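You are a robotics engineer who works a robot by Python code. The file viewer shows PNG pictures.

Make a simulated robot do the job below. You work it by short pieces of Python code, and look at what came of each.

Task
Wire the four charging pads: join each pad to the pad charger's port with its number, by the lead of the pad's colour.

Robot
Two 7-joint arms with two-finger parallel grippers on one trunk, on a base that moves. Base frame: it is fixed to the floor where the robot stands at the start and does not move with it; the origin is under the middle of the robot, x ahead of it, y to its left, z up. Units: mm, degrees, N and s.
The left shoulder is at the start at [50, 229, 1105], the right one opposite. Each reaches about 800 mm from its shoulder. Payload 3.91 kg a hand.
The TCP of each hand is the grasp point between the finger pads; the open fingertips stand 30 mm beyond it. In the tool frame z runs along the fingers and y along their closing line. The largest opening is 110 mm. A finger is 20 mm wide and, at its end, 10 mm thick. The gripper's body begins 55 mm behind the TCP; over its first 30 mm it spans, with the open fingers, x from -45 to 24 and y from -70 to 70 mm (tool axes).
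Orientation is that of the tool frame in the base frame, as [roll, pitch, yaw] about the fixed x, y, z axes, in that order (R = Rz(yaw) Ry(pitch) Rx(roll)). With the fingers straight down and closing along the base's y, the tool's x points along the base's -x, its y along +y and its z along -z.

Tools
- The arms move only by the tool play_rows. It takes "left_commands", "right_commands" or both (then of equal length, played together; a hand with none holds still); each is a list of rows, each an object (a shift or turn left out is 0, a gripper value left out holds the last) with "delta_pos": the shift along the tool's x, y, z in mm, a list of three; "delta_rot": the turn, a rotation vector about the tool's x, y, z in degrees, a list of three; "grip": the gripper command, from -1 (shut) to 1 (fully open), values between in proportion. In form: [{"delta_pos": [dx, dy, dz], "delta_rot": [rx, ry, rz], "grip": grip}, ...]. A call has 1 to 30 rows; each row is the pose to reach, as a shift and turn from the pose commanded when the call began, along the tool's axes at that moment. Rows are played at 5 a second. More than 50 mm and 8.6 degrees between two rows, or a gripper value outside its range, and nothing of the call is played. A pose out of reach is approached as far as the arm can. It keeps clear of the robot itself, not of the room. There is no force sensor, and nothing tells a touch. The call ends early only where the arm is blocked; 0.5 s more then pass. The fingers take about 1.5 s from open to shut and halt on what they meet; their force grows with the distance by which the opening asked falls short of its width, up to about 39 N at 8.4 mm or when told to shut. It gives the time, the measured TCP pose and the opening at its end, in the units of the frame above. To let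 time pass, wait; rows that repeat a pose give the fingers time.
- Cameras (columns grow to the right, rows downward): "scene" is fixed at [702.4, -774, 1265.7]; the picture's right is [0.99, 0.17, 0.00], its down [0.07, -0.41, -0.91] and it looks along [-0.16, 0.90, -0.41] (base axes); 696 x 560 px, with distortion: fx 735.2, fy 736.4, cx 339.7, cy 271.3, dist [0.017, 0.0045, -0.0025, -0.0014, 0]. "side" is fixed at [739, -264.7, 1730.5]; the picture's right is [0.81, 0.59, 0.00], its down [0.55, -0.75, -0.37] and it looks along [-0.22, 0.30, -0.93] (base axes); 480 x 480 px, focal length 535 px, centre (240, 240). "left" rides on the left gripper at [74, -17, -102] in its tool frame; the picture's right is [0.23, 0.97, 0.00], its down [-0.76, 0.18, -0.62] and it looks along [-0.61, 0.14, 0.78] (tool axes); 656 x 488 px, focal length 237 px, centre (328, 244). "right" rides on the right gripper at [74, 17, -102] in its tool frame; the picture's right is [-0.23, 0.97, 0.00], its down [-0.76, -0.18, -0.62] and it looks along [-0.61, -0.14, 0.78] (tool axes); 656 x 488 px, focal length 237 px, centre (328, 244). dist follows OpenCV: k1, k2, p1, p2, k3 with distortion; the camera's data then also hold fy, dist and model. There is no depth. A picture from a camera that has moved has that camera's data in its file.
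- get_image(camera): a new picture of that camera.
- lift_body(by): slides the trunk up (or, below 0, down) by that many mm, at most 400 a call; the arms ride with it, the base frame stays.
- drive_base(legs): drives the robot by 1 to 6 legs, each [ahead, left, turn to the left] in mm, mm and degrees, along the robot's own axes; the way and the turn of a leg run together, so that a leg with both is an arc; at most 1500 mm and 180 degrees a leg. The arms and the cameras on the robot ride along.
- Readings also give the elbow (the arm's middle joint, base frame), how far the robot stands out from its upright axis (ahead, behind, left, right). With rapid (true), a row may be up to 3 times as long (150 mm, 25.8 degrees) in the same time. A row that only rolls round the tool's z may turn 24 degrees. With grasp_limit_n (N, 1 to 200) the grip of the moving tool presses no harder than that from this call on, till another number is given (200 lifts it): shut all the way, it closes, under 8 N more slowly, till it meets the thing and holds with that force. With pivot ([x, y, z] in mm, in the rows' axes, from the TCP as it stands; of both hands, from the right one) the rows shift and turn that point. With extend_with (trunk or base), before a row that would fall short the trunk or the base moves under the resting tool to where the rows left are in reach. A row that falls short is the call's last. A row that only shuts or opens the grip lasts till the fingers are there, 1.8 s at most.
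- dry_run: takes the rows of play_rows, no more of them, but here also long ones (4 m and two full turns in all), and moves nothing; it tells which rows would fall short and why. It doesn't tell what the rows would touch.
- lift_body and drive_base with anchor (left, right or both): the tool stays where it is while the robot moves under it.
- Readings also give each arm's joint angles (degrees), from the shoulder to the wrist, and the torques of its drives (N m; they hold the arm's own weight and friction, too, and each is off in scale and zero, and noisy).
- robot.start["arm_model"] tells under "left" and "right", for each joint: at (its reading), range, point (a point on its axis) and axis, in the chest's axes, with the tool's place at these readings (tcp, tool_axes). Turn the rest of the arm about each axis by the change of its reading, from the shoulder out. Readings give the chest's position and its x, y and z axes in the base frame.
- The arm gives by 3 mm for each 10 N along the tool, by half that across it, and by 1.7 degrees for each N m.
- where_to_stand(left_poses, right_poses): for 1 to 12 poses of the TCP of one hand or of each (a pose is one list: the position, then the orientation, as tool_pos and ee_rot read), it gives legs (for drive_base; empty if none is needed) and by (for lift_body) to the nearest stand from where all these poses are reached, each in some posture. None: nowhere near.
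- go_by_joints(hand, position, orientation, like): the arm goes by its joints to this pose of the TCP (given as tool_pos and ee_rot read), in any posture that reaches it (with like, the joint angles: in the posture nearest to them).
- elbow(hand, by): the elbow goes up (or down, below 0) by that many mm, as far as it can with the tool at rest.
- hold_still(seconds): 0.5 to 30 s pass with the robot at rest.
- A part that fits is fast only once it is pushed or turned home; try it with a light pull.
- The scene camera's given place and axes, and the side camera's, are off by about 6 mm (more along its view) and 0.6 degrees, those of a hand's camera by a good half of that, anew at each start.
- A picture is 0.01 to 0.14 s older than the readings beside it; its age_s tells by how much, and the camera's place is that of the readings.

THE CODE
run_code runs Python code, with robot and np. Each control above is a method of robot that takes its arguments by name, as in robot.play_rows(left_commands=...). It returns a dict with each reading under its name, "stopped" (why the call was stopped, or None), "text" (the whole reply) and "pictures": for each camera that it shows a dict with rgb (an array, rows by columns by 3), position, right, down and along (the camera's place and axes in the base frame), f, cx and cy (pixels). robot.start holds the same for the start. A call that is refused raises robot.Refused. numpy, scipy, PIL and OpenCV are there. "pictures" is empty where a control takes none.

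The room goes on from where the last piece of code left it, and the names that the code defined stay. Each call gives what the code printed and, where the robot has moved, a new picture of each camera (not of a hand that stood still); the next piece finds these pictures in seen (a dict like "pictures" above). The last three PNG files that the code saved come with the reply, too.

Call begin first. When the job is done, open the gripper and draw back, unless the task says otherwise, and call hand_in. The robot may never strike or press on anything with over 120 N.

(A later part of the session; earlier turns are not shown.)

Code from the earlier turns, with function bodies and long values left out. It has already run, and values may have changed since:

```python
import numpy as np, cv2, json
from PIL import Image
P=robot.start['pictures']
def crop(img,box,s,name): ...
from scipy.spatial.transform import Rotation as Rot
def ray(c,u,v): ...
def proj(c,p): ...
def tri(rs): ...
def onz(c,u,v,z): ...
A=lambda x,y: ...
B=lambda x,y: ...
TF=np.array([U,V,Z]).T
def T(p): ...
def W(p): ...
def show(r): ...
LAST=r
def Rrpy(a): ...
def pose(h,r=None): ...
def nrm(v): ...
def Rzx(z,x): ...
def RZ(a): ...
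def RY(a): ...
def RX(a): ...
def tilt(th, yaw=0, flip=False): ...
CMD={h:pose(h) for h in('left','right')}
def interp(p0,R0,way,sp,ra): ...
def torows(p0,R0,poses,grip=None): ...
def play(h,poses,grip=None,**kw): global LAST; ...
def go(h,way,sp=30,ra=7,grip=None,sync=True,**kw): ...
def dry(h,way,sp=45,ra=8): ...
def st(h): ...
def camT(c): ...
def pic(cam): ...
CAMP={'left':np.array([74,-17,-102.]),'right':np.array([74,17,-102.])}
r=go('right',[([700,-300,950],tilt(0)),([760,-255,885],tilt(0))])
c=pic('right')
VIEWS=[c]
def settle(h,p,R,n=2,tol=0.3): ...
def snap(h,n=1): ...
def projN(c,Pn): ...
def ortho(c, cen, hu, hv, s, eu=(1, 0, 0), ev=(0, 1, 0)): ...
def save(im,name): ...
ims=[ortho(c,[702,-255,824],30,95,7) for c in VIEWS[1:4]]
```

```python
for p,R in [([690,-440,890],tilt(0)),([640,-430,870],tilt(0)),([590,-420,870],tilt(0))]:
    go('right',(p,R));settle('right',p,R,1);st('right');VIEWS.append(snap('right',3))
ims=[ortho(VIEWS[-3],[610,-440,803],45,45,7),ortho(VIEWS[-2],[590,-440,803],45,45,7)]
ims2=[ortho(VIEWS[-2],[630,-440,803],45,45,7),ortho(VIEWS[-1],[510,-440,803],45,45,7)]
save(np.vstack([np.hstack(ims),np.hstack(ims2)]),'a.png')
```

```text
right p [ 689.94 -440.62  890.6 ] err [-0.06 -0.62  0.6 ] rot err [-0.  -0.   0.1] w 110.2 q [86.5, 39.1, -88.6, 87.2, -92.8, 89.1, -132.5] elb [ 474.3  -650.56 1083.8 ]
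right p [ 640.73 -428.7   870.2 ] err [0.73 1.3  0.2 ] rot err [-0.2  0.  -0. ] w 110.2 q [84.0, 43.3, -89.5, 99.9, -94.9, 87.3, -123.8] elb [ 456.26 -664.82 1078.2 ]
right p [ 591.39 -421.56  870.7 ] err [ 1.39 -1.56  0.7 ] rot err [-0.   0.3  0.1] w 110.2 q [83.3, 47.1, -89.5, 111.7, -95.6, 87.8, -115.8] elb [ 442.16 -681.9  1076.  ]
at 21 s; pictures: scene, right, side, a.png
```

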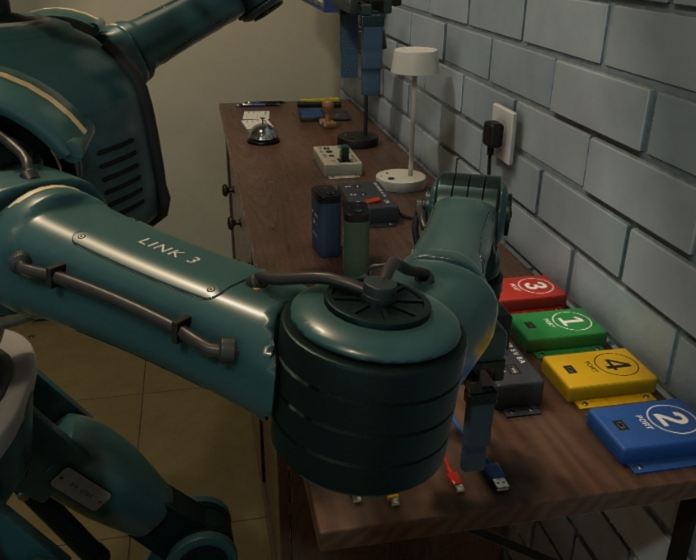

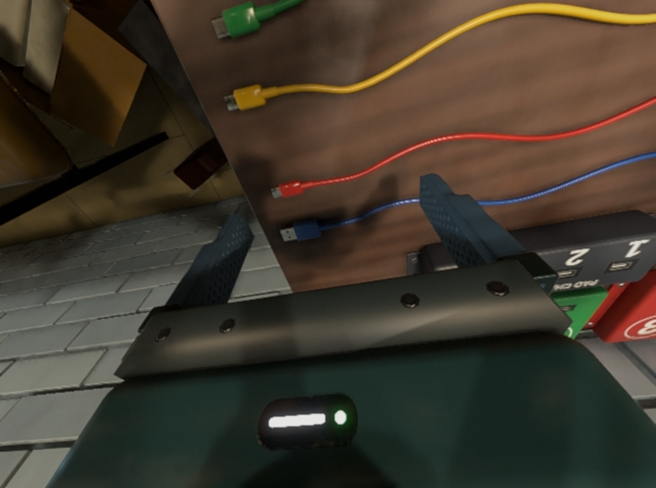

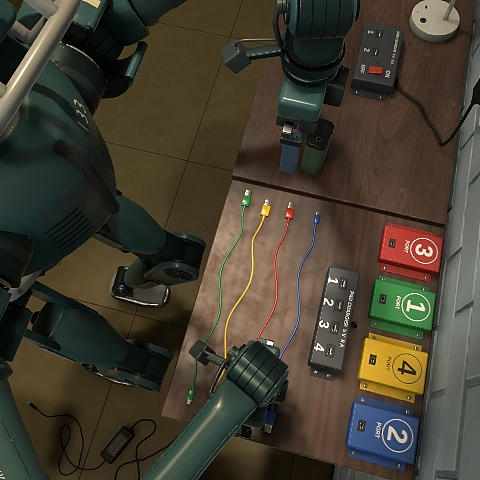

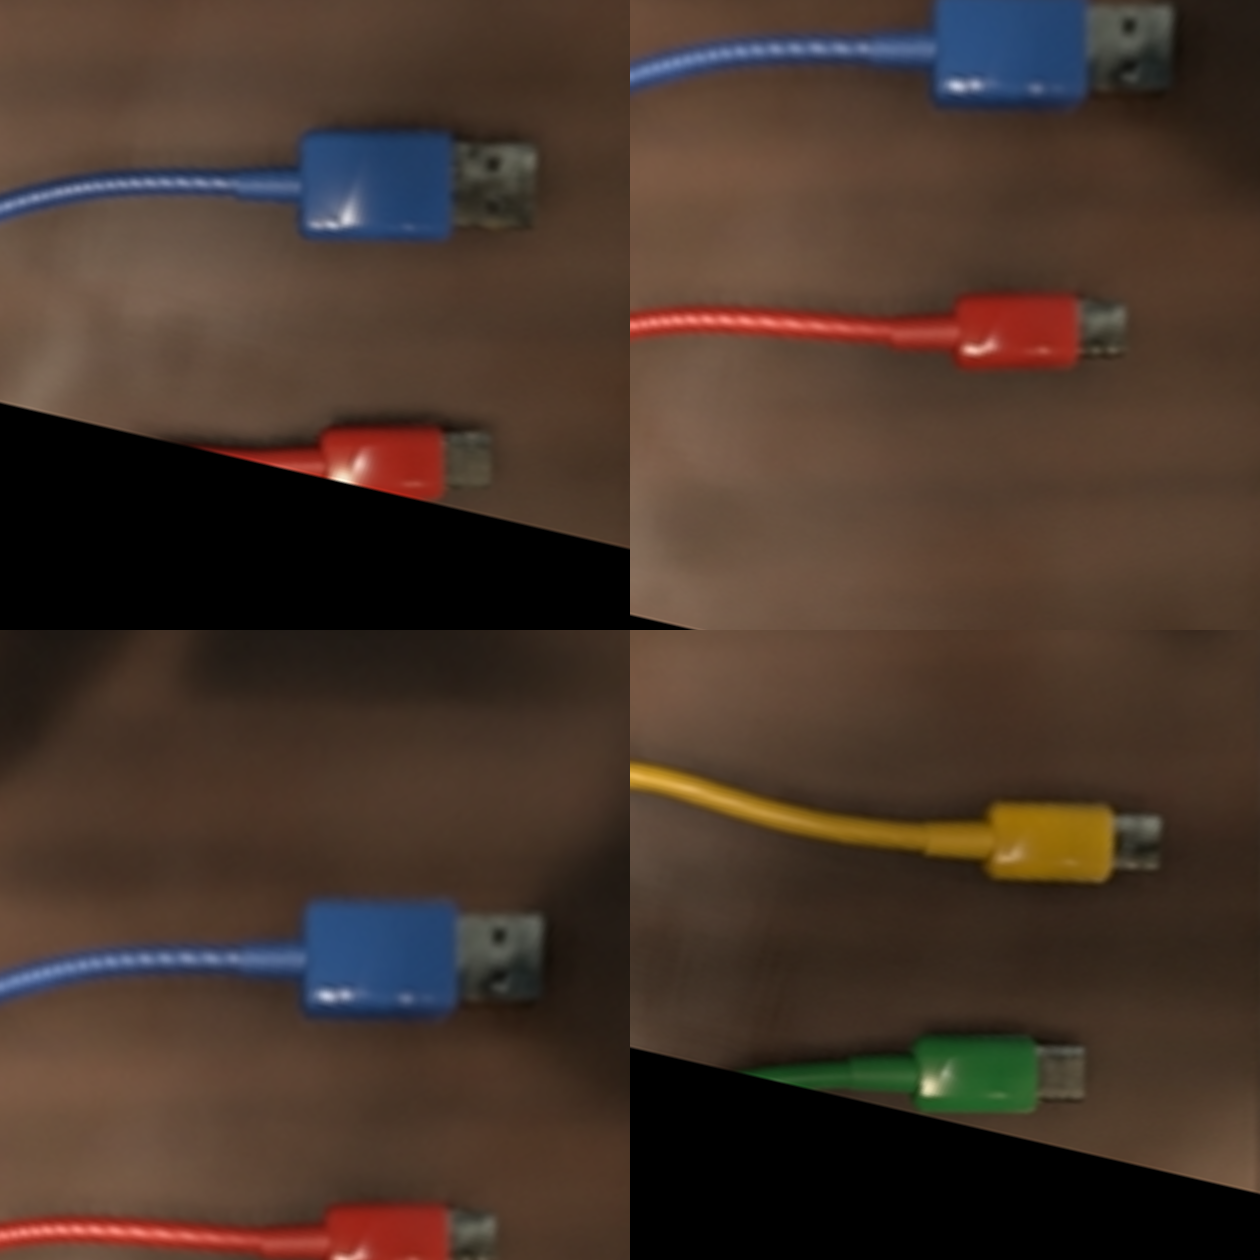

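```python
R=tilt(55,90)
def tcp_for_cam(h,campos,R): return np.array(campos,float)-R@CAMP[h]
p=tcp_for_cam('right',[625,-560,850],R);print(p,p+R@[0,0,30])
way=[([600,-430,930],tilt(0)),(p+[0,0,50],R),(p,R)]
print(dry('right',way))
```

```text
[ 642.   -434.    852.11] [ 642.   -409.43  834.91]
right hand would fall short: row 2, 3 (row 2: joint 7 at its end (1 is at the shoulder); short by 26.0 mm and 52.0 degrees; another posture of the arm reaches the last pose; with extend_with the robot looks for a place from which the rows are in reach)
at 21 s; pictures: scene, side
```

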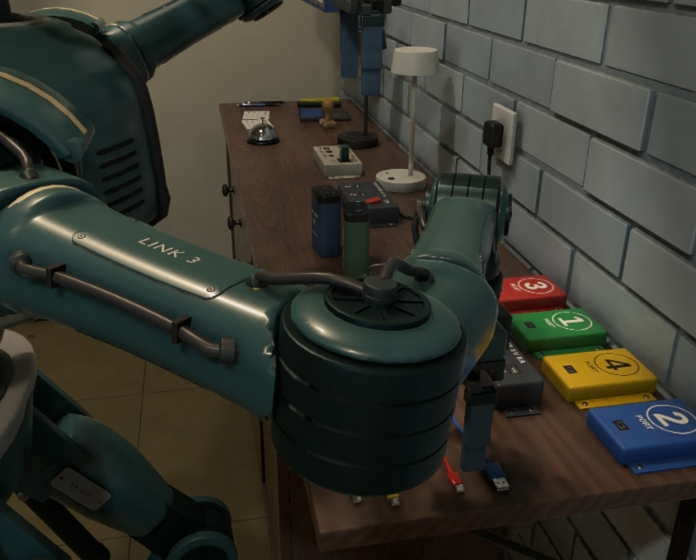

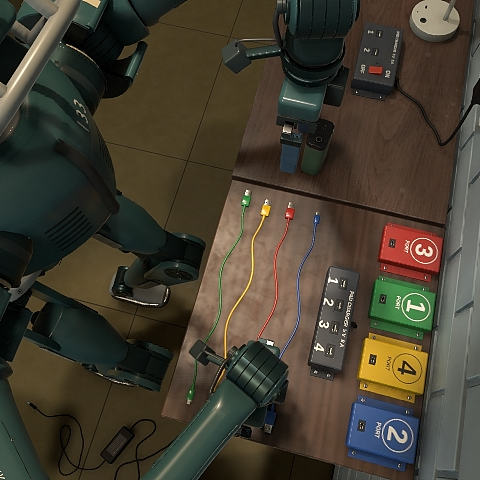

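```python
AM=robot.start['arm_model']
def chest(r=None):
    r=r or LAST
    return T(r['chest position']),TF.T@np.array(r['chest axes']).T
def rod(a,t):
    K=np.array([[0,-a[2],a[1]],[a[2],0,-a[0]],[-a[1],a[0],0]]);return np.eye(3)+np.sin(t)*K+(1-np.cos(t))*K@K
def fk(h,q,ch=None):
    m=AM[h];pc,Rc=ch or chest();R=Rc.copy();t=pc.copy();pts=[];axs=[]
    for i in range(7):
        a=nrm(m['axis'][i]);p=np.array(m['point'][i])
        pts.append(R@p+t);axs.append(R@a)
        Ri=rod(a,np.radians(q[i]-m['at'][i]));t=t+R@(p-Ri@p);R=R@Ri
    return R@np.array(m['tcp'])+t,R@np.array(m['tool_axes']).T,np.array(pts),np.array(axs)
def ik(h,p,R,q0,ch=None,it=60):
    q=np.array(q0,float);rg=np.array(AM[h]['range'])
    for k in range(it):
        pp,RR,pts,axs=fk(h,q,ch)
        e=np.r_[np.array(p)-pp,200*Rot.from_matrix(R@RR.T).as_rotvec()]
        if np.linalg.norm(e)<0.05:break
        J=np.vstack([np.cross(axs,pp-pts).T,200*axs.T])
        dq=J.T@np.linalg.solve(J@J.T+25*np.eye(6),e);dq=np.degrees(dq)
        dq*=min(1,20/np.abs(dq).max());q=np.clip(q+dq,rg[:,0]+1,rg[:,1]-1)
    return q,np.linalg.norm(e)
def iks(h,p,R,n=40,ch=None,seed=0):
    rg=np.array(AM[h]['range']);rs=np.random.RandomState(seed);out=[]
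    for i in range(n):
        q0=rs.uniform(rg[:,0],rg[:,1]);q0[0]=rs.uniform(20,130);q0[1]=rs.uniform(0,80);q0[2]=rs.uniform(-110,30)
        q,e=ik(h,p,R,q0,ch)
        if e<0.3: out.append(q)
    return out
def marg(h,q):
    rg=np.array(AM[h]['range']);return float(np.minimum(q-rg[:,0],rg[:,1]-q).min())
def listik(h,p,R,n=30,ch=None,top=6):
    S=iks(h,p,R,n,ch);S.sort(key=lambda q:-marg(h,q))
    for q in S[:top]: print('  ',q.round(0),'margin',round(marg(h,q)),'elbow',fk(h,q,ch)[2][3].round(0))
    if not S: print('   none')
    return S
for h in('left','right'):
    a=fk(h,LAST[h+'_joint angles']);print(a[0]-pose(h)[0],Rot.from_matrix(a[1]@pose(h)[1].T).as_rotvec(degrees=True))
print(chest())
print('view');listik('right',p,R)
for h in('right','left'):
  for nm,pp,RR in [('ins A near',[680,-255,875],tilt(45)),('ins A near flip',[680,-255,875],tilt(45,0,True)),('ins A far',[720,-255,875],tilt(35,180)),('ins A far flip',[720,-255,875],tilt(35,180,True)),('ins C',[750,-255,855],tilt(45)),('ins C flip',[750,-255,855],tilt(45,0,True)),
     ('pick L camtop',[560,-100,830],tilt(45,90,True)),('pick L cambelow',[560,-100,830],tilt(45,90)),('pick R camtop',[560,-420,830],tilt(45,-90,True)),('pick R cambelow',[560,-420,830],tilt(45,-90))]:
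    print(h,nm);listik(h,pp,RR,16,top=3)
```

```text
[-0.36 -1.17  0.52] [ 0.04  0.03 -0.  ]
[-0.07 -0.8  -0.  ] [-0.06  0.04 -0.09]
(array([ 173.77, -238.55, 1101.5 ]), array([[ 1.  ,  0.01, -0.  ],
       [-0.01,  1.  , -0.  ],
       [ 0.  ,  0.  ,  1.  ]]))
view
   [ 68.  59. -85.  90. -45.  56.  97.] margin 54 elbow [ 384. -725. 1037.]
   [ 58.  58. -71.  90. -52.  61. 101.] margin 54 elbow [ 376. -722. 1011.]
   [ 50.  56. -59.  90. -58.  65. 104.] margin 50 elbow [ 371. -716.  988.]
   [ 76.  59. -97.  90. -38.  53.  92.] margin 50 elbow [ 391. -725. 1058.]
   [  79.   59. -100.   90.  -36.   53.   91.] margin 47 elbow [ 394. -724. 1064.]
   [ 43.  53. -48.  90. 115. -69. -73.] margin 46 elbow [ 365. -707.  964.]
right ins A near
   [ 29.  -2. -41. 106. -12. -95.  38.] margin 20 elbow [ 385. -443.  839.]
   [ 50.  14. -64. 106.  11. -95.  65.] margin 20 elbow [ 461. -526.  912.]
   [ 49.  14. -64. 106.  10. -96.  65.] margin 19 elbow [ 459. -525.  909.]
right ins A near flip
   [ 76.  19. -92. 106.  31. -86. -90.] margin 29 elbow [ 512. -553. 1030.]
   [ 76.  19. -92. 106.  30. -86. -90.] margin 29 elbow [ 511. -553. 1027.]
   [ 66.  19. -82. 106.  24. -90. -99.] margin 25 elbow [ 497. -551.  983.]
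right ins A far
   none
right ins A far flip
   none
right ins C
   [ 54.  11. -64.  89.  13. -83.  62.] margin 32 elbow [ 474. -513.  926.]
   [ 52.  11. -62.  89.  12. -83.  60.] margin 32 elbow [ 471. -509.  921.]
   [ 50.   9. -59.  89.  10. -84.  58.] margin 31 elbow [ 466. -504.  913.]
right ins C flip
   [ 74.  16. -90.  89.  30. -75. -98.] margin 39 elbow [ 514. -536. 1020.]
   [ 80.  16. -97.  89.  34. -72. -94.] margin 39 elbow [ 520. -535. 1044.]
   [  72.   16.  -87.   89.   28.  -76. -101.] margin 39 elbow [ 510. -536. 1007.]
right pick L camtop
   [  63.   14.  -85.   97. -107.   47.  -13.] margin 37 elbow [ 494. -528.  964.]
   [  74.   14.  -98.   97. -101.   36.   -8.] margin 37 elbow [ 515. -527. 1017.]
   [  83.   12. -107.   97.  -95.   27.   -6.] margin 35 elbow [ 525. -518. 1058.]
right pick L cambelow
   [ 64.  14. -85.  97.  73. -47. -12.] margin 37 elbow [ 496. -528.  968.]
   [ 45.   9. -64.  97.  61. -65. -21.] margin 32 elbow [ 446. -502.  889.]
   [ 44.   9. -62.  97.  60. -66. -22.] margin 32 elbow [ 441. -499.  884.]
right pick R camtop
   [ 101.   12. -129.  104.   90.  -97.   -3.] margin 18 elbow [ 524. -521. 1147.]
   [  86.   21. -111.  104.   77. -114.   -5.] margin 1 elbow [ 517. -562. 1074.]
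   [  86.   21. -111.  104.   77. -114.   -5.] margin 1 elbow [ 517. -562. 1074.]
right pick R cambelow
   [  91.   18. -117.  104.  -99.  108.   -4.] margin 7 elbow [ 521. -551. 1099.]
   [  86.   21. -111.  104. -103.  114.   -5.] margin 1 elbow [ 517. -562. 1074.]
left ins A near
   [ 32.  -4. -45. 102. -13. -96.  42.] margin 19 elbow [399. -49. 847.]
   [ 50.   9. -65. 102.   9. -97.  66.] margin 18 elbow [470.  19. 911.]
   [ 50.   9. -65. 102.   9. -97.  66.] margin 18 elbow [469.  19. 911.]
left ins A near flip
   [ 76.  14. -93. 102.  31. -88. -88.] margin 27 elbow [ 523.   44. 1029.]
   [ 75.  14. -91. 102.  30. -88. -90.] margin 27 elbow [ 521.   45. 1022.]
   [  89.   12. -105.  102. -141.   80.  102.] margin 23 elbow [ 533.   35. 1089.]
left ins A far
   none
left ins A far flip
   none
left ins C
   [ 54.   7. -64.  86.  11. -84.  63.] margin 30 elbow [482.   7. 926.]
   [ 53.   6. -63.  86.  10. -84.  62.] margin 29 elbow [480.   5. 923.]
   [ 50.   5. -58.  86.   6. -85.  58.] margin 28 elbow [470.  -5. 909.]
left ins C flip
   [ 75.  11. -91.  86.  31. -76. -97.] margin 34 elbow [ 523.   30. 1021.]
   [  70.   11.  -85.   86.   27.  -79. -101.] margin 34 elbow [517.  29. 999.]
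   [ 78.  11. -96.  86.  34. -74. -93.] margin 34 elbow [ 527.   28. 1038.]
left pick L camtop
   [  93.   11. -119.   99.   87. -106.   -1.] margin 9 elbow [ 534.   28. 1108.]
   [  86.   14. -111.   99.   81. -114.   -2.] margin 1 elbow [ 530.   44. 1074.]
   [  86.   14. -111.   99.   81. -114.   -2.] margin 1 elbow [ 530.   44. 1074.]
left pick L cambelow
   [  90.   12. -115.   99.  -96.  110.   -1.] margin 5 elbow [ 533.   36. 1093.]
   [  86.   14. -111.   99.  -99.  114.   -2.] margin 1 elbow [ 530.   44. 1074.]
left pick R camtop
   [  67.    8.  -89.   91. -107.   44.   -9.] margin 31 elbow [510.  11. 979.]
   [  75.    7.  -98.   91. -102.   36.   -5.] margin 30 elbow [ 524.    8. 1018.]
   [  59.    7.  -80.   91. -112.   52.  -12.] margin 30 elbow [493.   7. 944.]
left pick R cambelow
   [ 75.   7. -98.  92.  78. -36.  -5.] margin 30 elbow [ 524.    8. 1018.]
   [ 61.   7. -82.  92.  69. -50. -11.] margin 30 elbow [497.   8. 952.]
   [ 46.   3. -65.  92.  59. -64. -20.] margin 26 elbow [455. -13. 892.]
at 21 s; pictures: none, as the robot has not moved
```

```python
def view(h,p,R,n=3,via=[]):
    r=go(h,via+[(p,R)])
    if r['stopped']: return None
    settle(h,p,R,1);st(h);c=snap(h,n);VIEWS.append(c);return c
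way=[([620,-400,930],tilt(0)),([640,-380,930],tilt(0,-90)),([640,-380,930],tilt(0,-180)),(p+[0,0,60],R),(p,R)]
print(dry('right',way))
view('right',[640,-340,930],tilt(0,-45),via=way[:1])
view('right',[680,-330,930],tilt(0,-90))
view('right',[680,-330,930],tilt(0,-170))
c=view('right',p+[0,0,40],R)
```

```text
right hand would fall short: row 3, 4, 5 (row 3: joint 7 at its end (1 is at the shoulder); short by 1.0 mm and 125.0 degrees; another posture of the arm reaches the last pose; with extend_with the robot looks for a place from which the rows are in reach)
right p [ 638.2  -339.41  929.3 ] err [-1.8   0.59 -0.7 ] rot err [ 0.28 -0.14  0.2 ] w 110.2 q [88.2, 30.0, -85.6, 96.7, -91.2, 93.3, -69.1] elb [ 498.98 -607.99 1099.3 ]
right p [ 679.51 -328.76  931.9 ] err [-0.49  1.24  1.9 ] rot err [-0.1  0.  -0.3] w 110.2 q [88.5, 24.1, -85.2, 84.5, -91.9, 94.2, -30.0] elb [ 513.58 -575.15 1100.6 ]
right p [ 679.94 -329.04  930.5 ] err [-0.06  0.96  0.5 ] rot err [0.08 0.12 0.3 ] w 110.2 q [88.7, 24.2, -85.7, 84.4, -91.5, 93.6, 49.3] elb [ 509.92 -579.63 1100.3 ]
right p [ 641.63 -434.41  891.9 ] err [-0.37 -0.41 -0.21] rot err [ 0.1  -0.23  0.17] w 110.2 q [60.9, 59.6, -69.5, 92.7, -52.0, 62.7, 104.7] elb [ 372.72 -722.41 1028.5 ]
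at 34 s; pictures: scene, right, side
```

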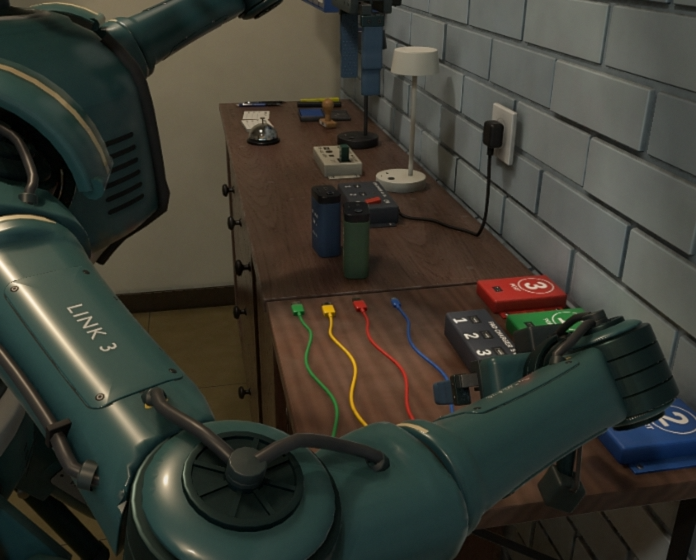

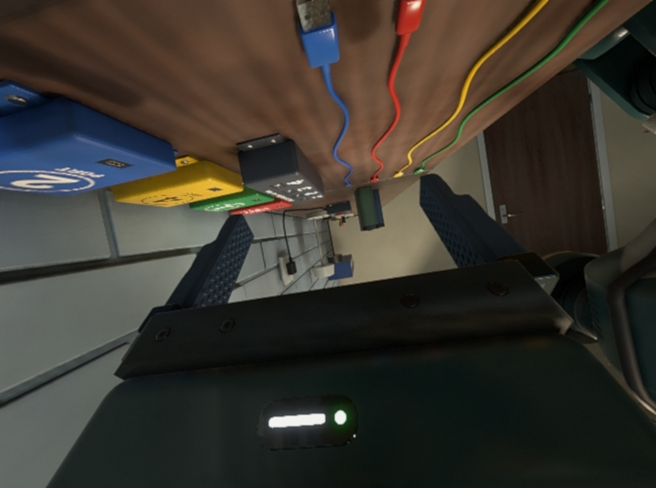

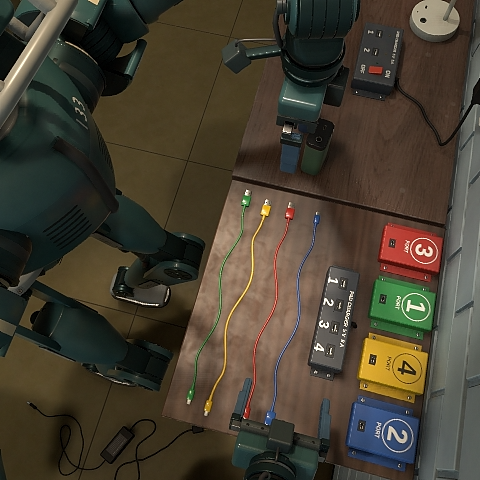

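```python
c=view('right',p+[-5,0,-5],R,5)
uv=projN(c,[630,-470,802]);print(uv)
x,y=uv.astype(int)
crop(c['rgb'],(max(0,x-60),max(0,y-45),x+140,y+65),6,'a.png')
```

```text
right p [ 636.82 -434.38  849.  ] err [-0.18 -0.38  1.89] rot err [0.   0.11 0.06] w 110.2 q [58.8, 58.7, -73.5, 90.7, -50.7, 59.4, 99.6] elb [ 374.01 -723.23 1019.9 ]
[305.52 113.13]
at 36 s; pictures: scene, right, side, a.png
```

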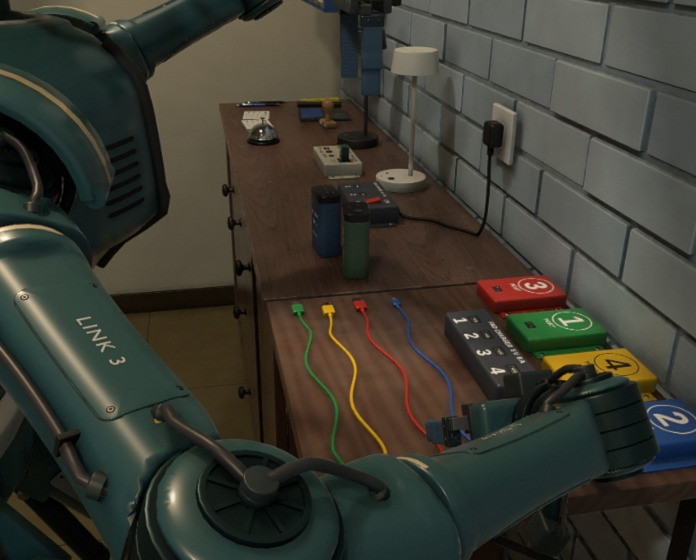

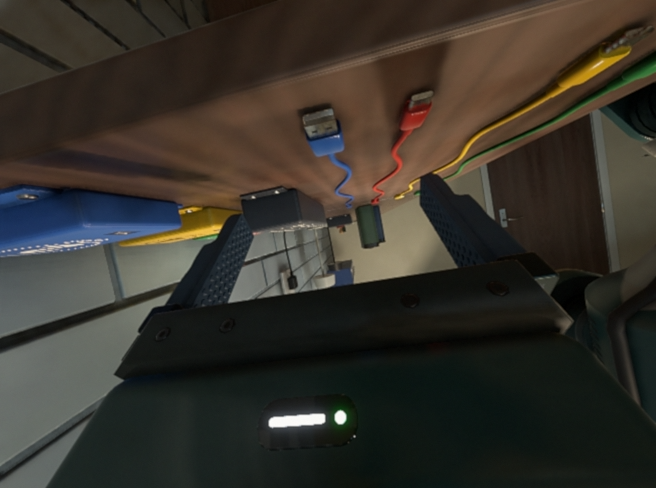

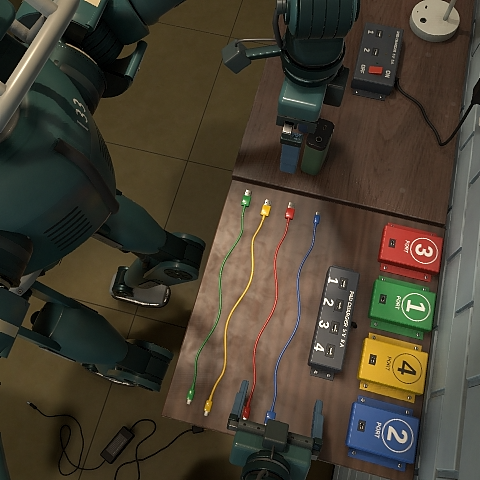

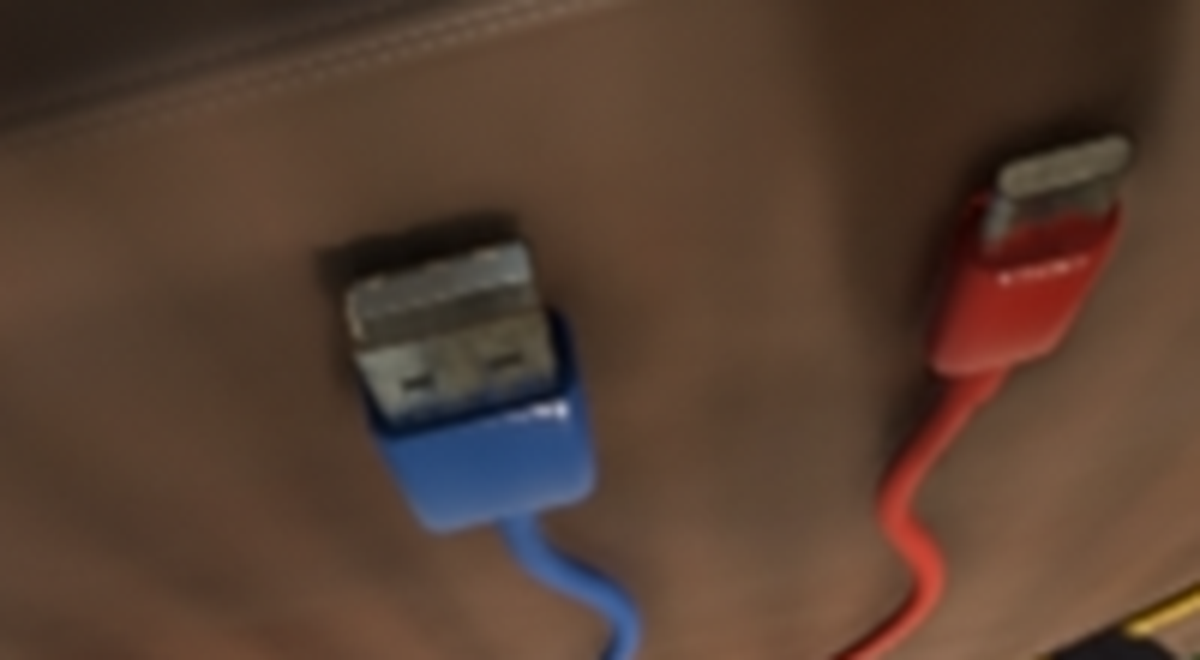

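```python
def dry(h,way):
    if isinstance(way,tuple): way=[way]
    p0,R0=pose(h)
    ps=interp(p0,R0,way,150,30)
    if len(ps)>30: ps=interp(p0,R0,way,400,60)
    return robot.dry_run(**{h+'_commands':torows(p0,R0,ps)})['text']
def sgo(h,way,**kw):
    t=dry(h,way)
    if 'every row is in reach' not in t:
        print('NOT MOVED:',t);return False
    r=go(h,way,**kw);return not r['stopped']
def view(h,p,R,n=3,via=[]):
    if not sgo(h,via+[(p,R)]): return None
    settle(h,p,R,1);st(h);c=snap(h,n);VIEWS.append(c);return c
def aim(h,target,dist,R):
    # TCP position such that the camera sees target at dist along the ray just above the fingertips
    d=nrm(np.array([12,0,30.])-CAMP[h]);return np.array(target,float)-R@(CAMP[h]+d*dist)
p0,R0=pose('right')
go('right',(p0+[0,0,90],R0))
for tg,dist,R_ in [([720,-300,832],230,tilt(30,90)),([730,-280,832],220,tilt(20,150)),([730,-260,832],215,tilt(30,60,True)),([730,-260,832],215,tilt(35,0,True)),([740,-280,832],215,tilt(0,-100))]:
    pp=aim('right',tg,dist,R_);print(pp,(pp+R_@[0,0,30]))
    view('right',pp,R_)
```

```text
[ 710.37 -372.42  911.18] [ 710.37 -357.42  885.2 ]
right p [ 712.5  -372.15  910.6 ] err [ 2.13  0.27 -0.58] rot err [ 0.3  -0.43 -0.15] w 110.2 q [81.3, 39.4, -81.5, 81.4, -73.9, 72.1, 127.6] elb [ 471.82 -650.04 1068.3 ]
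[ 769.52 -312.6   915.55] [ 760.63 -307.47  887.36]
right p [ 765.42 -313.89  916.1 ] err [-4.1  -1.29  0.55] rot err [ 0.05  0.09 -1.2 ] w 110.2 q [88.9, -9.1, -87.7, 5.3, -78.0, 103.1, 46.7] elb [ 525.7 -400.4 1100.4]
[ 721.28 -290.89  919.46] [ 728.78 -277.9   893.48]
right p [ 720.82 -290.04  920.6 ] err [-0.47  0.85  1.14] rot err [-0.04  0.13 -0.35] w 110.2 q [82.0, 31.3, -82.6, 89.2, -95.1, 63.3, -3.3] elb [ 491.42 -613.97 1068.7 ]
[ 691.39 -267.89  916.41] [ 708.6  -267.89  891.84]
right p [ 691.25 -270.27  917.9 ] err [-0.14 -2.37  1.49] rot err [-0.16  0.2   0.09] w 110.2 q [83.5, 21.1, -88.8, 102.4, -130.6, 84.9, 82.1] elb [ 517.96 -559.37 1074.2 ]
[ 750.69 -264.84  923.29] [ 750.69 -264.84  893.29]
right p [ 751.87 -265.68  925.2 ] err [ 1.18 -0.85  1.91] rot err [-0.46 -0.33  0.3 ] w 110.2 q [89.7, 4.0, -87.9, 51.7, -92.1, 91.6, -33.0] elb [ 533.19 -472.1  1108.4 ]
at 52 s; pictures: scene, right, side
```

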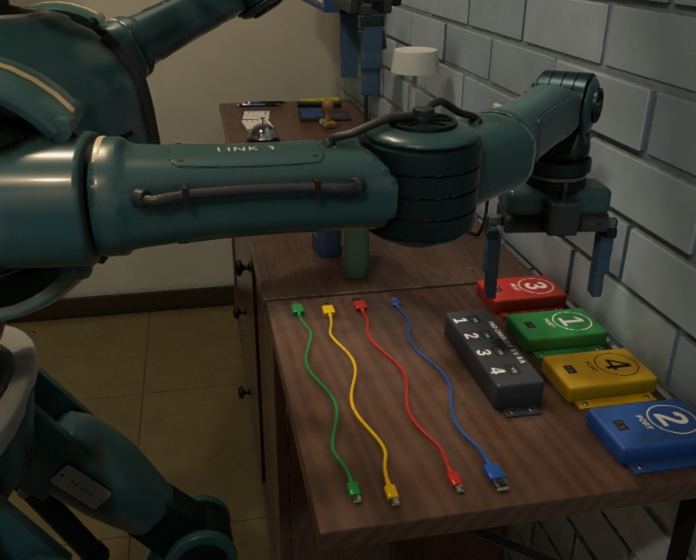

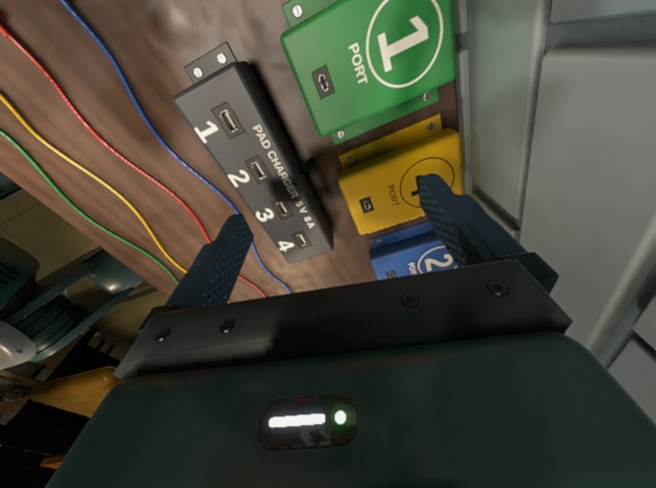

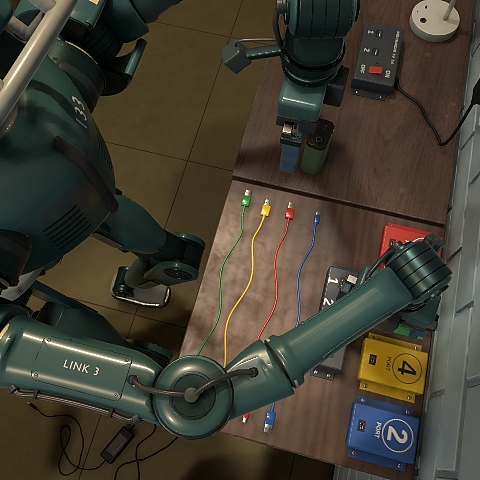

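```python
print('cam in stretched view',VIEWS[-4]['position'],'wrist',VIEWS[-4]['tool'][0]+VIEWS[-4]['tool'][1]@[0,0,-190])
c=VIEWS[-1]
print('wall foot',onz(c,459,90,798),onz(c,465,180,798))
WALL=880;TZ=798
def handpts(h,w=110):
    pts=[]
    for x in(-10,10):
        for y in(-w/2-10,w/2+10): pts.append([x,y,30,0])
    for x in(-45,24):
        for y in(-70,70): pts+= [[x,y,-55,0],[x,y,-85,0]]
    pts+=[[*CAMP[h],32],[0,0,-135,45],[0,0,-190,50]]
    return np.array(pts,float)
def clear(h,p,R,w=110):
    H=handpts(h,w);Q=np.array(p)+H[:,:3]@R.T
    return 'wall %.0f, low(body) z %.0f, low(tips) z %.0f'%(WALL-(Q[:,0]+H[:,3]).max(),(Q[4:,2]-H[4:,3]).min(),Q[:4,2].min())
for tg,dist,R_ in [([720,-260,832],205,tilt(15,-10)),([705,-250,832],200,tilt(35,-5)),([776,-310,819],200,tilt(35,-10))]:
    pp=aim('right',tg,dist,R_)+[0,0,10];print(pp,clear('right',pp,R_),dry('right',(pp,R_)))
```

```text
cam in stretched view [ 845.36 -381.72  986.5 ] wrist [ 821.27 -347.72 1094.53]
wall foot [ 871.32 -257.85  798.  ] [ 871.79 -341.7   798.  ]
[ 688.24 -247.56  918.25] wall 151, low(body) z 965, low(tips) z 887 every row is in reach
[ 652.55 -239.23  899.74] wall 196, low(body) z 909, low(tips) z 869 every row is in reach
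[ 724.68 -294.7   886.74] wall 119, low(body) z 896, low(tips) z 856 every row is in reach
at 52 s; pictures: scene, side
```

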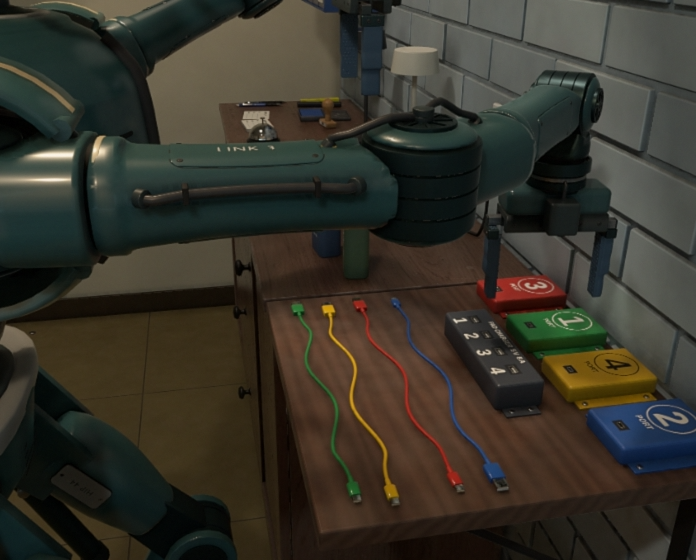

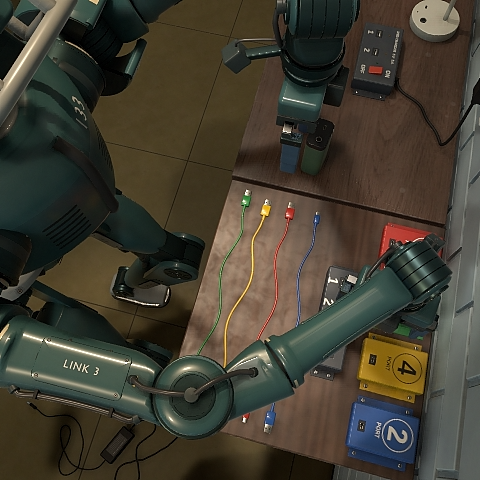

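```python
WALL=872
def sgo(h,way,wallmin=15,**kw):
    if isinstance(way,tuple): way=[way]
    H=handpts(h,LAST[h+'_width'])
    for p,R in interp(*pose(h),way,30,10):
        Q=p+H[:,:3]@R.T
        if WALL-(Q[:,0]+H[:,3]).max()<wallmin or (Q[4:,2]-H[4:,3])[(Q[4:,0]>420)&(Q[4:,1]>-520)].min(initial=2000)<TZ+3:
            print('NOT MOVED: clearance',p,clear(h,p,R));return False
    t=dry(h,way)
    if 'every row is in reach' not in t:
        print('NOT MOVED:',t);return False
    r=go(h,way,**kw);return not r['stopped']
for tg,dist,R_ in [([720,-260,832],205,tilt(15,-10)),([705,-250,832],200,tilt(35,-5)),([776,-310,819],200,tilt(35,-10))]:
    pp=aim('right',tg,dist,R_)+[0,0,10];view('right',pp,R_)
RPARK=(np.array([540,-540,980.]),tilt(0,-20))
sgo('right',[([620,-400,950],tilt(15,-10)),RPARK]);st('right')
```

```text
right p [ 687.68 -247.02  917.8 ] err [-0.56  0.54 -0.45] rot err [ 0.07  0.39 -0.2 ] w 110.2 q [92.8, 12.4, -94.8, 84.8, -101.5, 84.2, -96.9] elb [ 528.21 -516.69 1120.5 ]
right p [ 652.53 -241.72  899.6 ] err [-0.01 -2.49 -0.14] rot err [ 0.06 -0.21 -0.04] w 110.2 q [93.7, 13.6, -103.5, 105.1, -125.1, 82.4, -77.8] elb [ 530.66 -521.72 1123.3 ]
right p [ 724.23 -294.25  887.2 ] err [-0.46  0.45  0.46] rot err [-0.5  -0.02  0.16] w 110.2 q [92.5, 18.6, -104.9, 94.1, -124.8, 75.5, -86.6] elb [ 520.99 -549.28 1116.1 ]
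right p [ 540.28 -538.18  979.1 ] err [ 0.28  1.82 -0.9 ] rot err [0.22 0.03 0.1 ] w 110.2 q [103.1, 71.5, -92.7, 121.7, -81.2, 95.8, -109.9] elb [ 334.27 -756.78 1132.6 ]
at 62 s; pictures: scene, right, side
```

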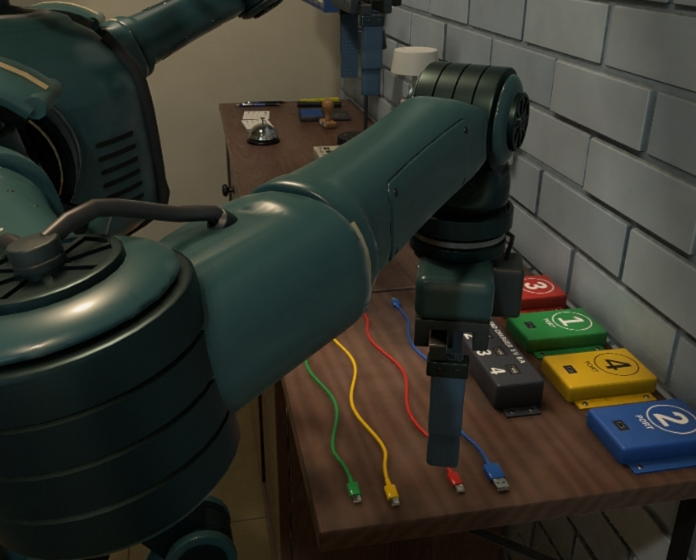

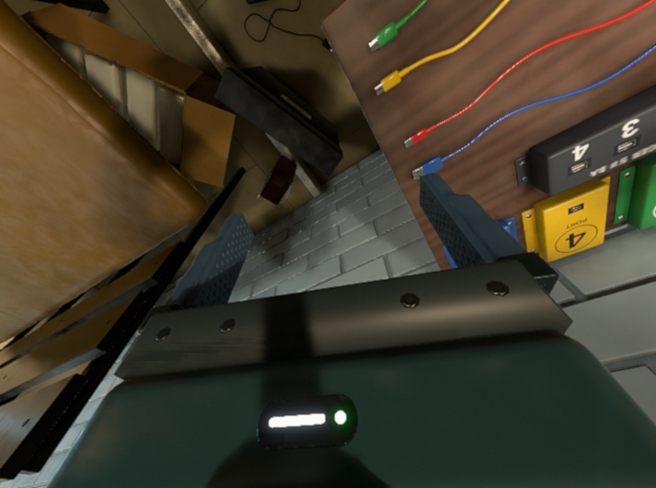

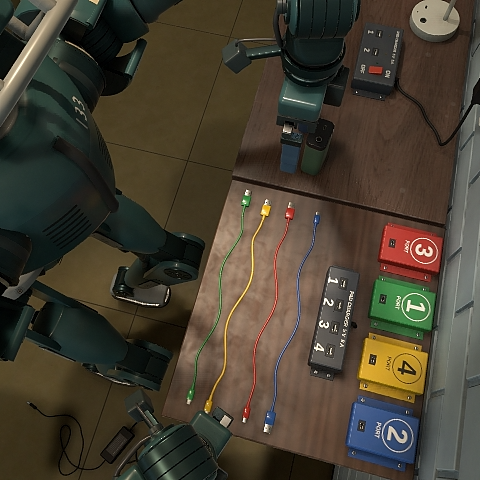

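```python
for nm,(u,v),z in [('green bank top',(321,133),910),('blue bank top',(313,90),910)]:
    print(nm,onz(camT(P['side']),u,v,z))
NL=len(VIEWS)
view('left',[590,-110,885],tilt(0),via=[([590,-110,1000],tilt(0))])
view('left',[660,-110,880],tilt(0))
view('left',[765,-170,890],tilt(0))
view('left',[760,-270,890],tilt(0))
ims=[ortho(VIEWS[NL],[515,-75,805],45,45,7),ortho(VIEWS[NL+1],[605,-75,805],45,45,7)]
save(np.hstack(ims),'a.png')
```

```text
green bank top [596.    44.38 910.  ]
blue bank top [562.51 132.66 910.  ]
left p [ 588.58 -110.5   886.1 ] err [-1.42 -0.5   1.1 ] rot err [ 0.1 -0.  -0. ] w 110.0 q [93.3, 38.6, -99.1, 111.2, -90.2, 82.5, -107.1] elb [ 482.3   168.79 1116.8 ]
left p [ 659.97 -108.56  881.9 ] err [-0.03  1.44  1.9 ] rot err [-0.5 -0.3  0.1] w 110.0 q [91.5, 33.4, -98.0, 93.8, -89.2, 82.2, -119.3] elb [ 495.78  144.83 1109.2 ]
left p [ 763.06 -170.    889.8 ] err [-1.94  0.   -0.2 ] rot err [ 0.4 -0.  -0. ] w 110.0 q [90.1, 9.8, -95.9, 53.5, -86.7, 85.6, -135.9] elb [ 536.15   22.5  1104.7 ]
left p [ 759.89 -268.78  892.  ] err [-0.11  1.22  2.  ] rot err [-0.1 -0.3  0.1] w 110.0 q [89.2, -8.5, -95.1, 34.9, -86.5, 86.1, -136.1] elb [ 525.77  -74.68 1098.4 ]
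at 70 s; pictures: scene, left, side, a.png
```

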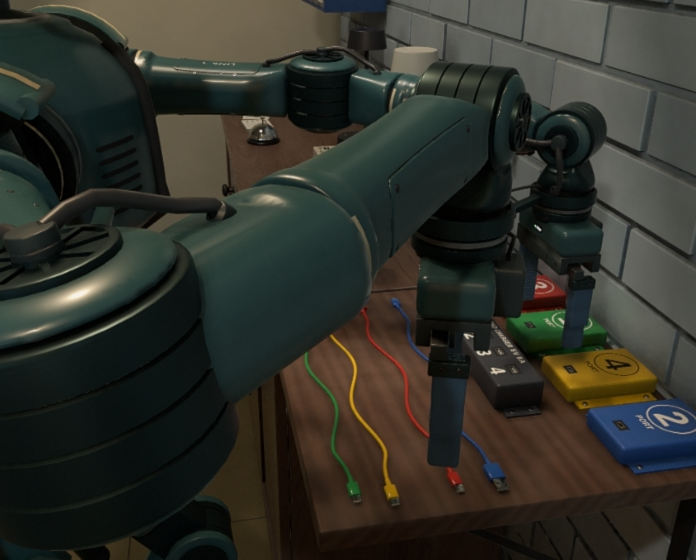

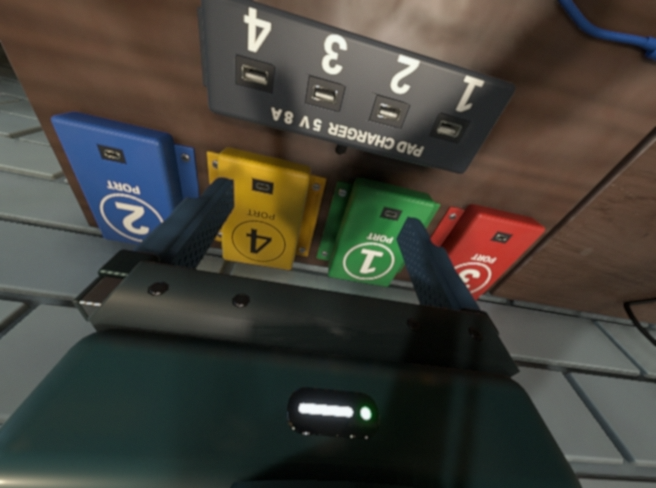

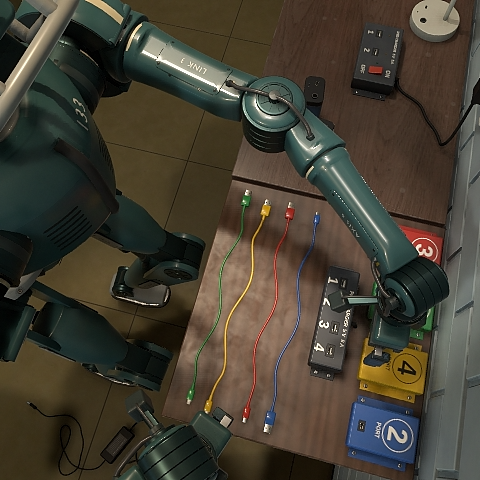

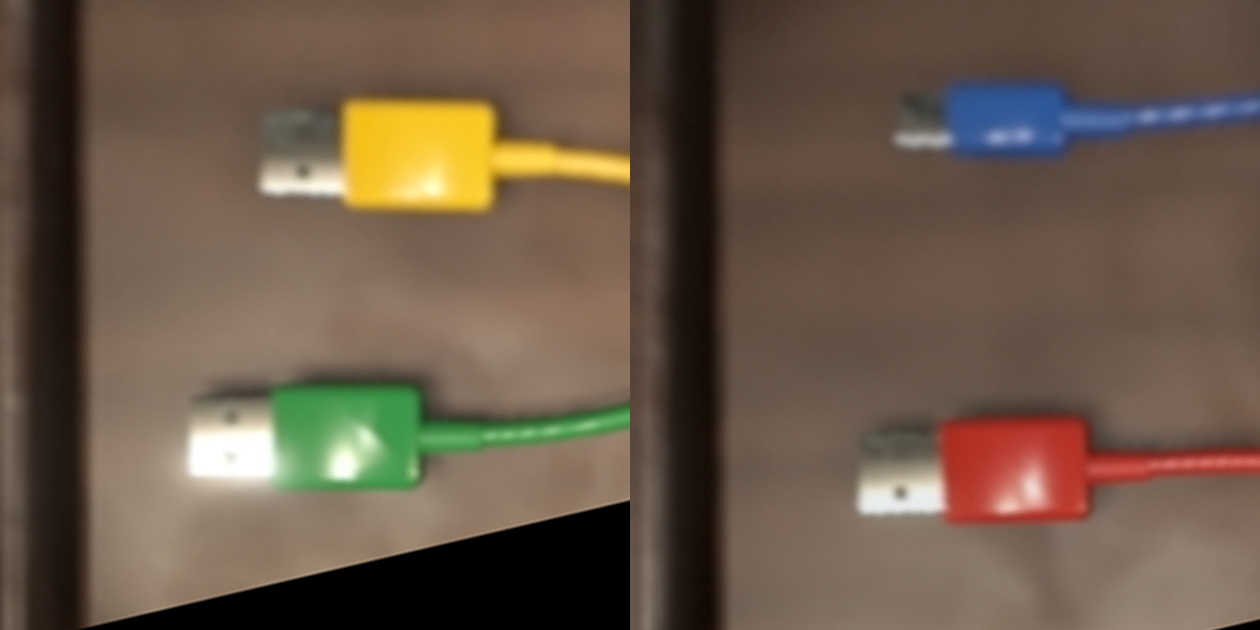

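```python
for tg,dist,R_ in [([720,-230,832],205,tilt(15,-10)),([705,-230,832],210,tilt(35,-5)),([776,-200,819],215,tilt(35,-30)),([730,-240,832],220,tilt(25,-80)),([730,-240,832],215,tilt(0,-120)),([720,-240,832],215,tilt(30,-60,True)),([720,-240,832],215,tilt(35,0,True)),([740,-200,832],215,tilt(10,-70))]:
    pp=aim('left',tg,dist,R_)+[0,0,5];print(pp,clear('left',pp,R_));view('left',pp,R_)
```

```text
[ 685.9  -230.83  913.25] wall 145, low(body) z 960, low(tips) z 882
left p [ 687.75 -231.29  913.7 ] err [ 1.85 -0.47  0.45] rot err [0.13 0.18 0.03] w 110.0 q [95.4, 15.8, -98.3, 88.3, -98.1, 76.8, -115.4] elb [ 528.93   51.86 1128.6 ]
[ 642.79 -231.9   899.68] wall 198, low(body) z 909, low(tips) z 869
left p [ 640.05 -230.47  901.4 ] err [-2.74  1.43  1.72] rot err [ 0.05 -0.31 -0.14] w 110.0 q [97.4, 18.2, -106.2, 111.3, -124.7, 75.9, -83.1] elb [ 526.04   67.98 1134.2 ]
[ 714.79 -173.78  889.15] wall 103, low(body) z 898, low(tips) z 859
left p [ 714.92 -173.93  887.1 ] err [ 0.12 -0.15 -2.05] rot err [-0.07  0.04 -0.26] w 110.0 q [96.9, 32.7, -109.6, 102.2, -116.1, 48.1, -127.1] elb [ 497.33  139.41 1128.5 ]
[ 711.65 -184.73  915.83] wall 88, low(body) z 945, low(tips) z 884
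NOT MOVED: left hand would fall short: row 2 (row 2: joint 7 at its end (1 is at the shoulder); short by 15.0 mm and 25.0 degrees; another posture of the arm reaches the last pose; with extend_with the robot looks for a place from which the rows are in reach)
[ 731.56 -221.51  928.29] wall 68, low(body) z 983, low(tips) z 898
NOT MOVED: left hand would fall short: row 2, 3, 4 (row 2: joint 7 at its end (1 is at the shoulder); short by 12.0 mm and 18.0 degrees; another posture of the arm reaches the last pose; with extend_with the robot looks for a place from which the rows are in reach)
[ 711.28 -209.11  924.46] wall 93, low(body) z 950, low(tips) z 893
left p [ 712.91 -208.85  923.7 ] err [ 1.63  0.26 -0.76] rot err [ 0.22  0.02 -0.35] w 110.0 q [86.4, 30.1, -88.8, 91.3, -93.9, 59.5, 1.5] elb [ 504.81  129.34 1093.6 ]
[ 681.39 -232.11  921.41] wall 156, low(body) z 941, low(tips) z 891
left p [ 681.55 -230.4   919.6 ] err [ 0.16  1.7  -1.81] rot err [-0.08 -0.1   0.24] w 110.0 q [89.3, 18.0, -94.0, 102.5, -126.8, 83.9, 88.5] elb [ 528.24   67.57 1097.2 ]
[ 721.5  -172.27  923.99] wall 73, low(body) z 974, low(tips) z 893
left p [ 721.56 -171.99  925.1 ] err [0.06 0.27 1.11] rot err [-0.19 -0.07  0.1 ] w 110.0 q [78.0, 20.6, -68.9, 76.9, -102.1, 93.7, 163.4] elb [ 517.26   81.34 1048.  ]
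at 89 s; pictures: scene, left, side
```

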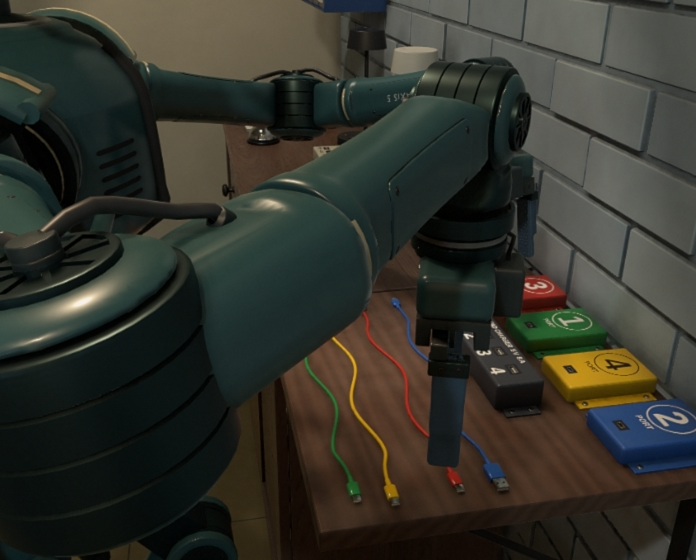

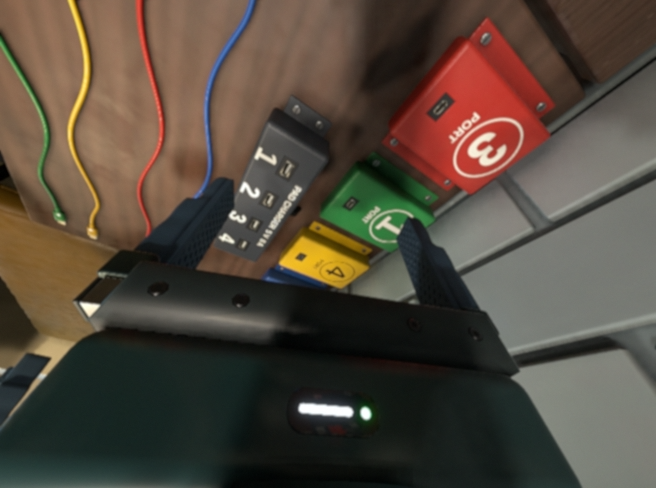

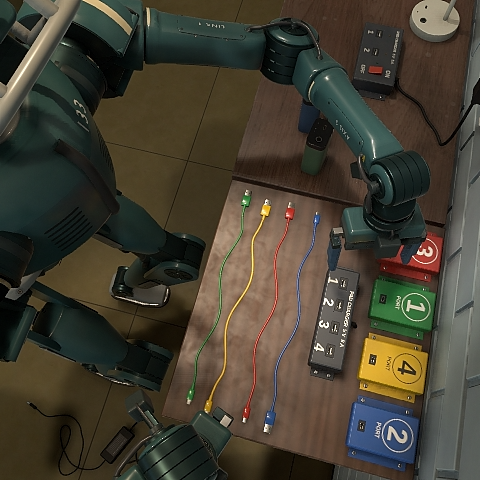

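```python
for i,c in enumerate(VIEWS): print(i,c.get('name'),c['position'])
a=ortho(VIEWS[1],[790,-255,819],75,215,3)
b=ortho(VIEWS[2],[790,-255,819],75,215,3)
d=ortho(VIEWS[4],[790,-255,819],75,215,3)
save(np.vstack([a,b,d]),'a.png')
```

```text
0 None [ 684.58 -238.11  982.6 ]
1 right [ 690.91 -237.55  987.5 ]
2 right [ 690.78 -178.44  985.1 ]
3 right [ 690.27 -294.76  986.  ]
4 right [ 684.84 -383.56  985.9 ]
5 right [ 615.56 -423.92  991.8 ]
6 right [ 565.74 -412.2   973.  ]
7 right [ 516.75 -403.05  973.2 ]
8 right [ 597.39 -276.28 1031.2 ]
9 right [ 695.95 -256.43 1033.6 ]
10 right [ 755.16 -334.37 1032.9 ]
11 right [ 624.31 -561.82  889.9 ]
12 right [ 618.33 -560.9   847.8 ]
13 right [ 692.65 -487.75  962.1 ]
14 right [ 845.36 -381.72  986.5 ]
15 right [ 742.77 -288.43 1045.5 ]
16 right [ 694.04 -287.21 1043.5 ]
17 right [ 779.99 -194.75 1025.1 ]
18 right [ 595.26 -213.19  997.5 ]
19 right [ 535.67 -212.91  939.1 ]
20 right [ 610.47 -257.11  927.2 ]
21 left [ 514.23 -127.36  987.6 ]
22 left [ 585.71 -124.61  981.4 ]
23 left [ 689.06 -188.71  990.7 ]
24 left [ 686.03 -287.12  992.1 ]
25 left [ 588.29 -231.82  992.4 ]
26 left [ 522.   -240.01  942.8 ]
27 left [ 603.76 -130.61  928.4 ]
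28 left [ 733.51 -213.26 1048.6 ]
29 left [ 684.35 -214.55 1047.3 ]
30 left [ 674.57  -94.05 1012.3 ]
at 89 s; pictures: a.png
```

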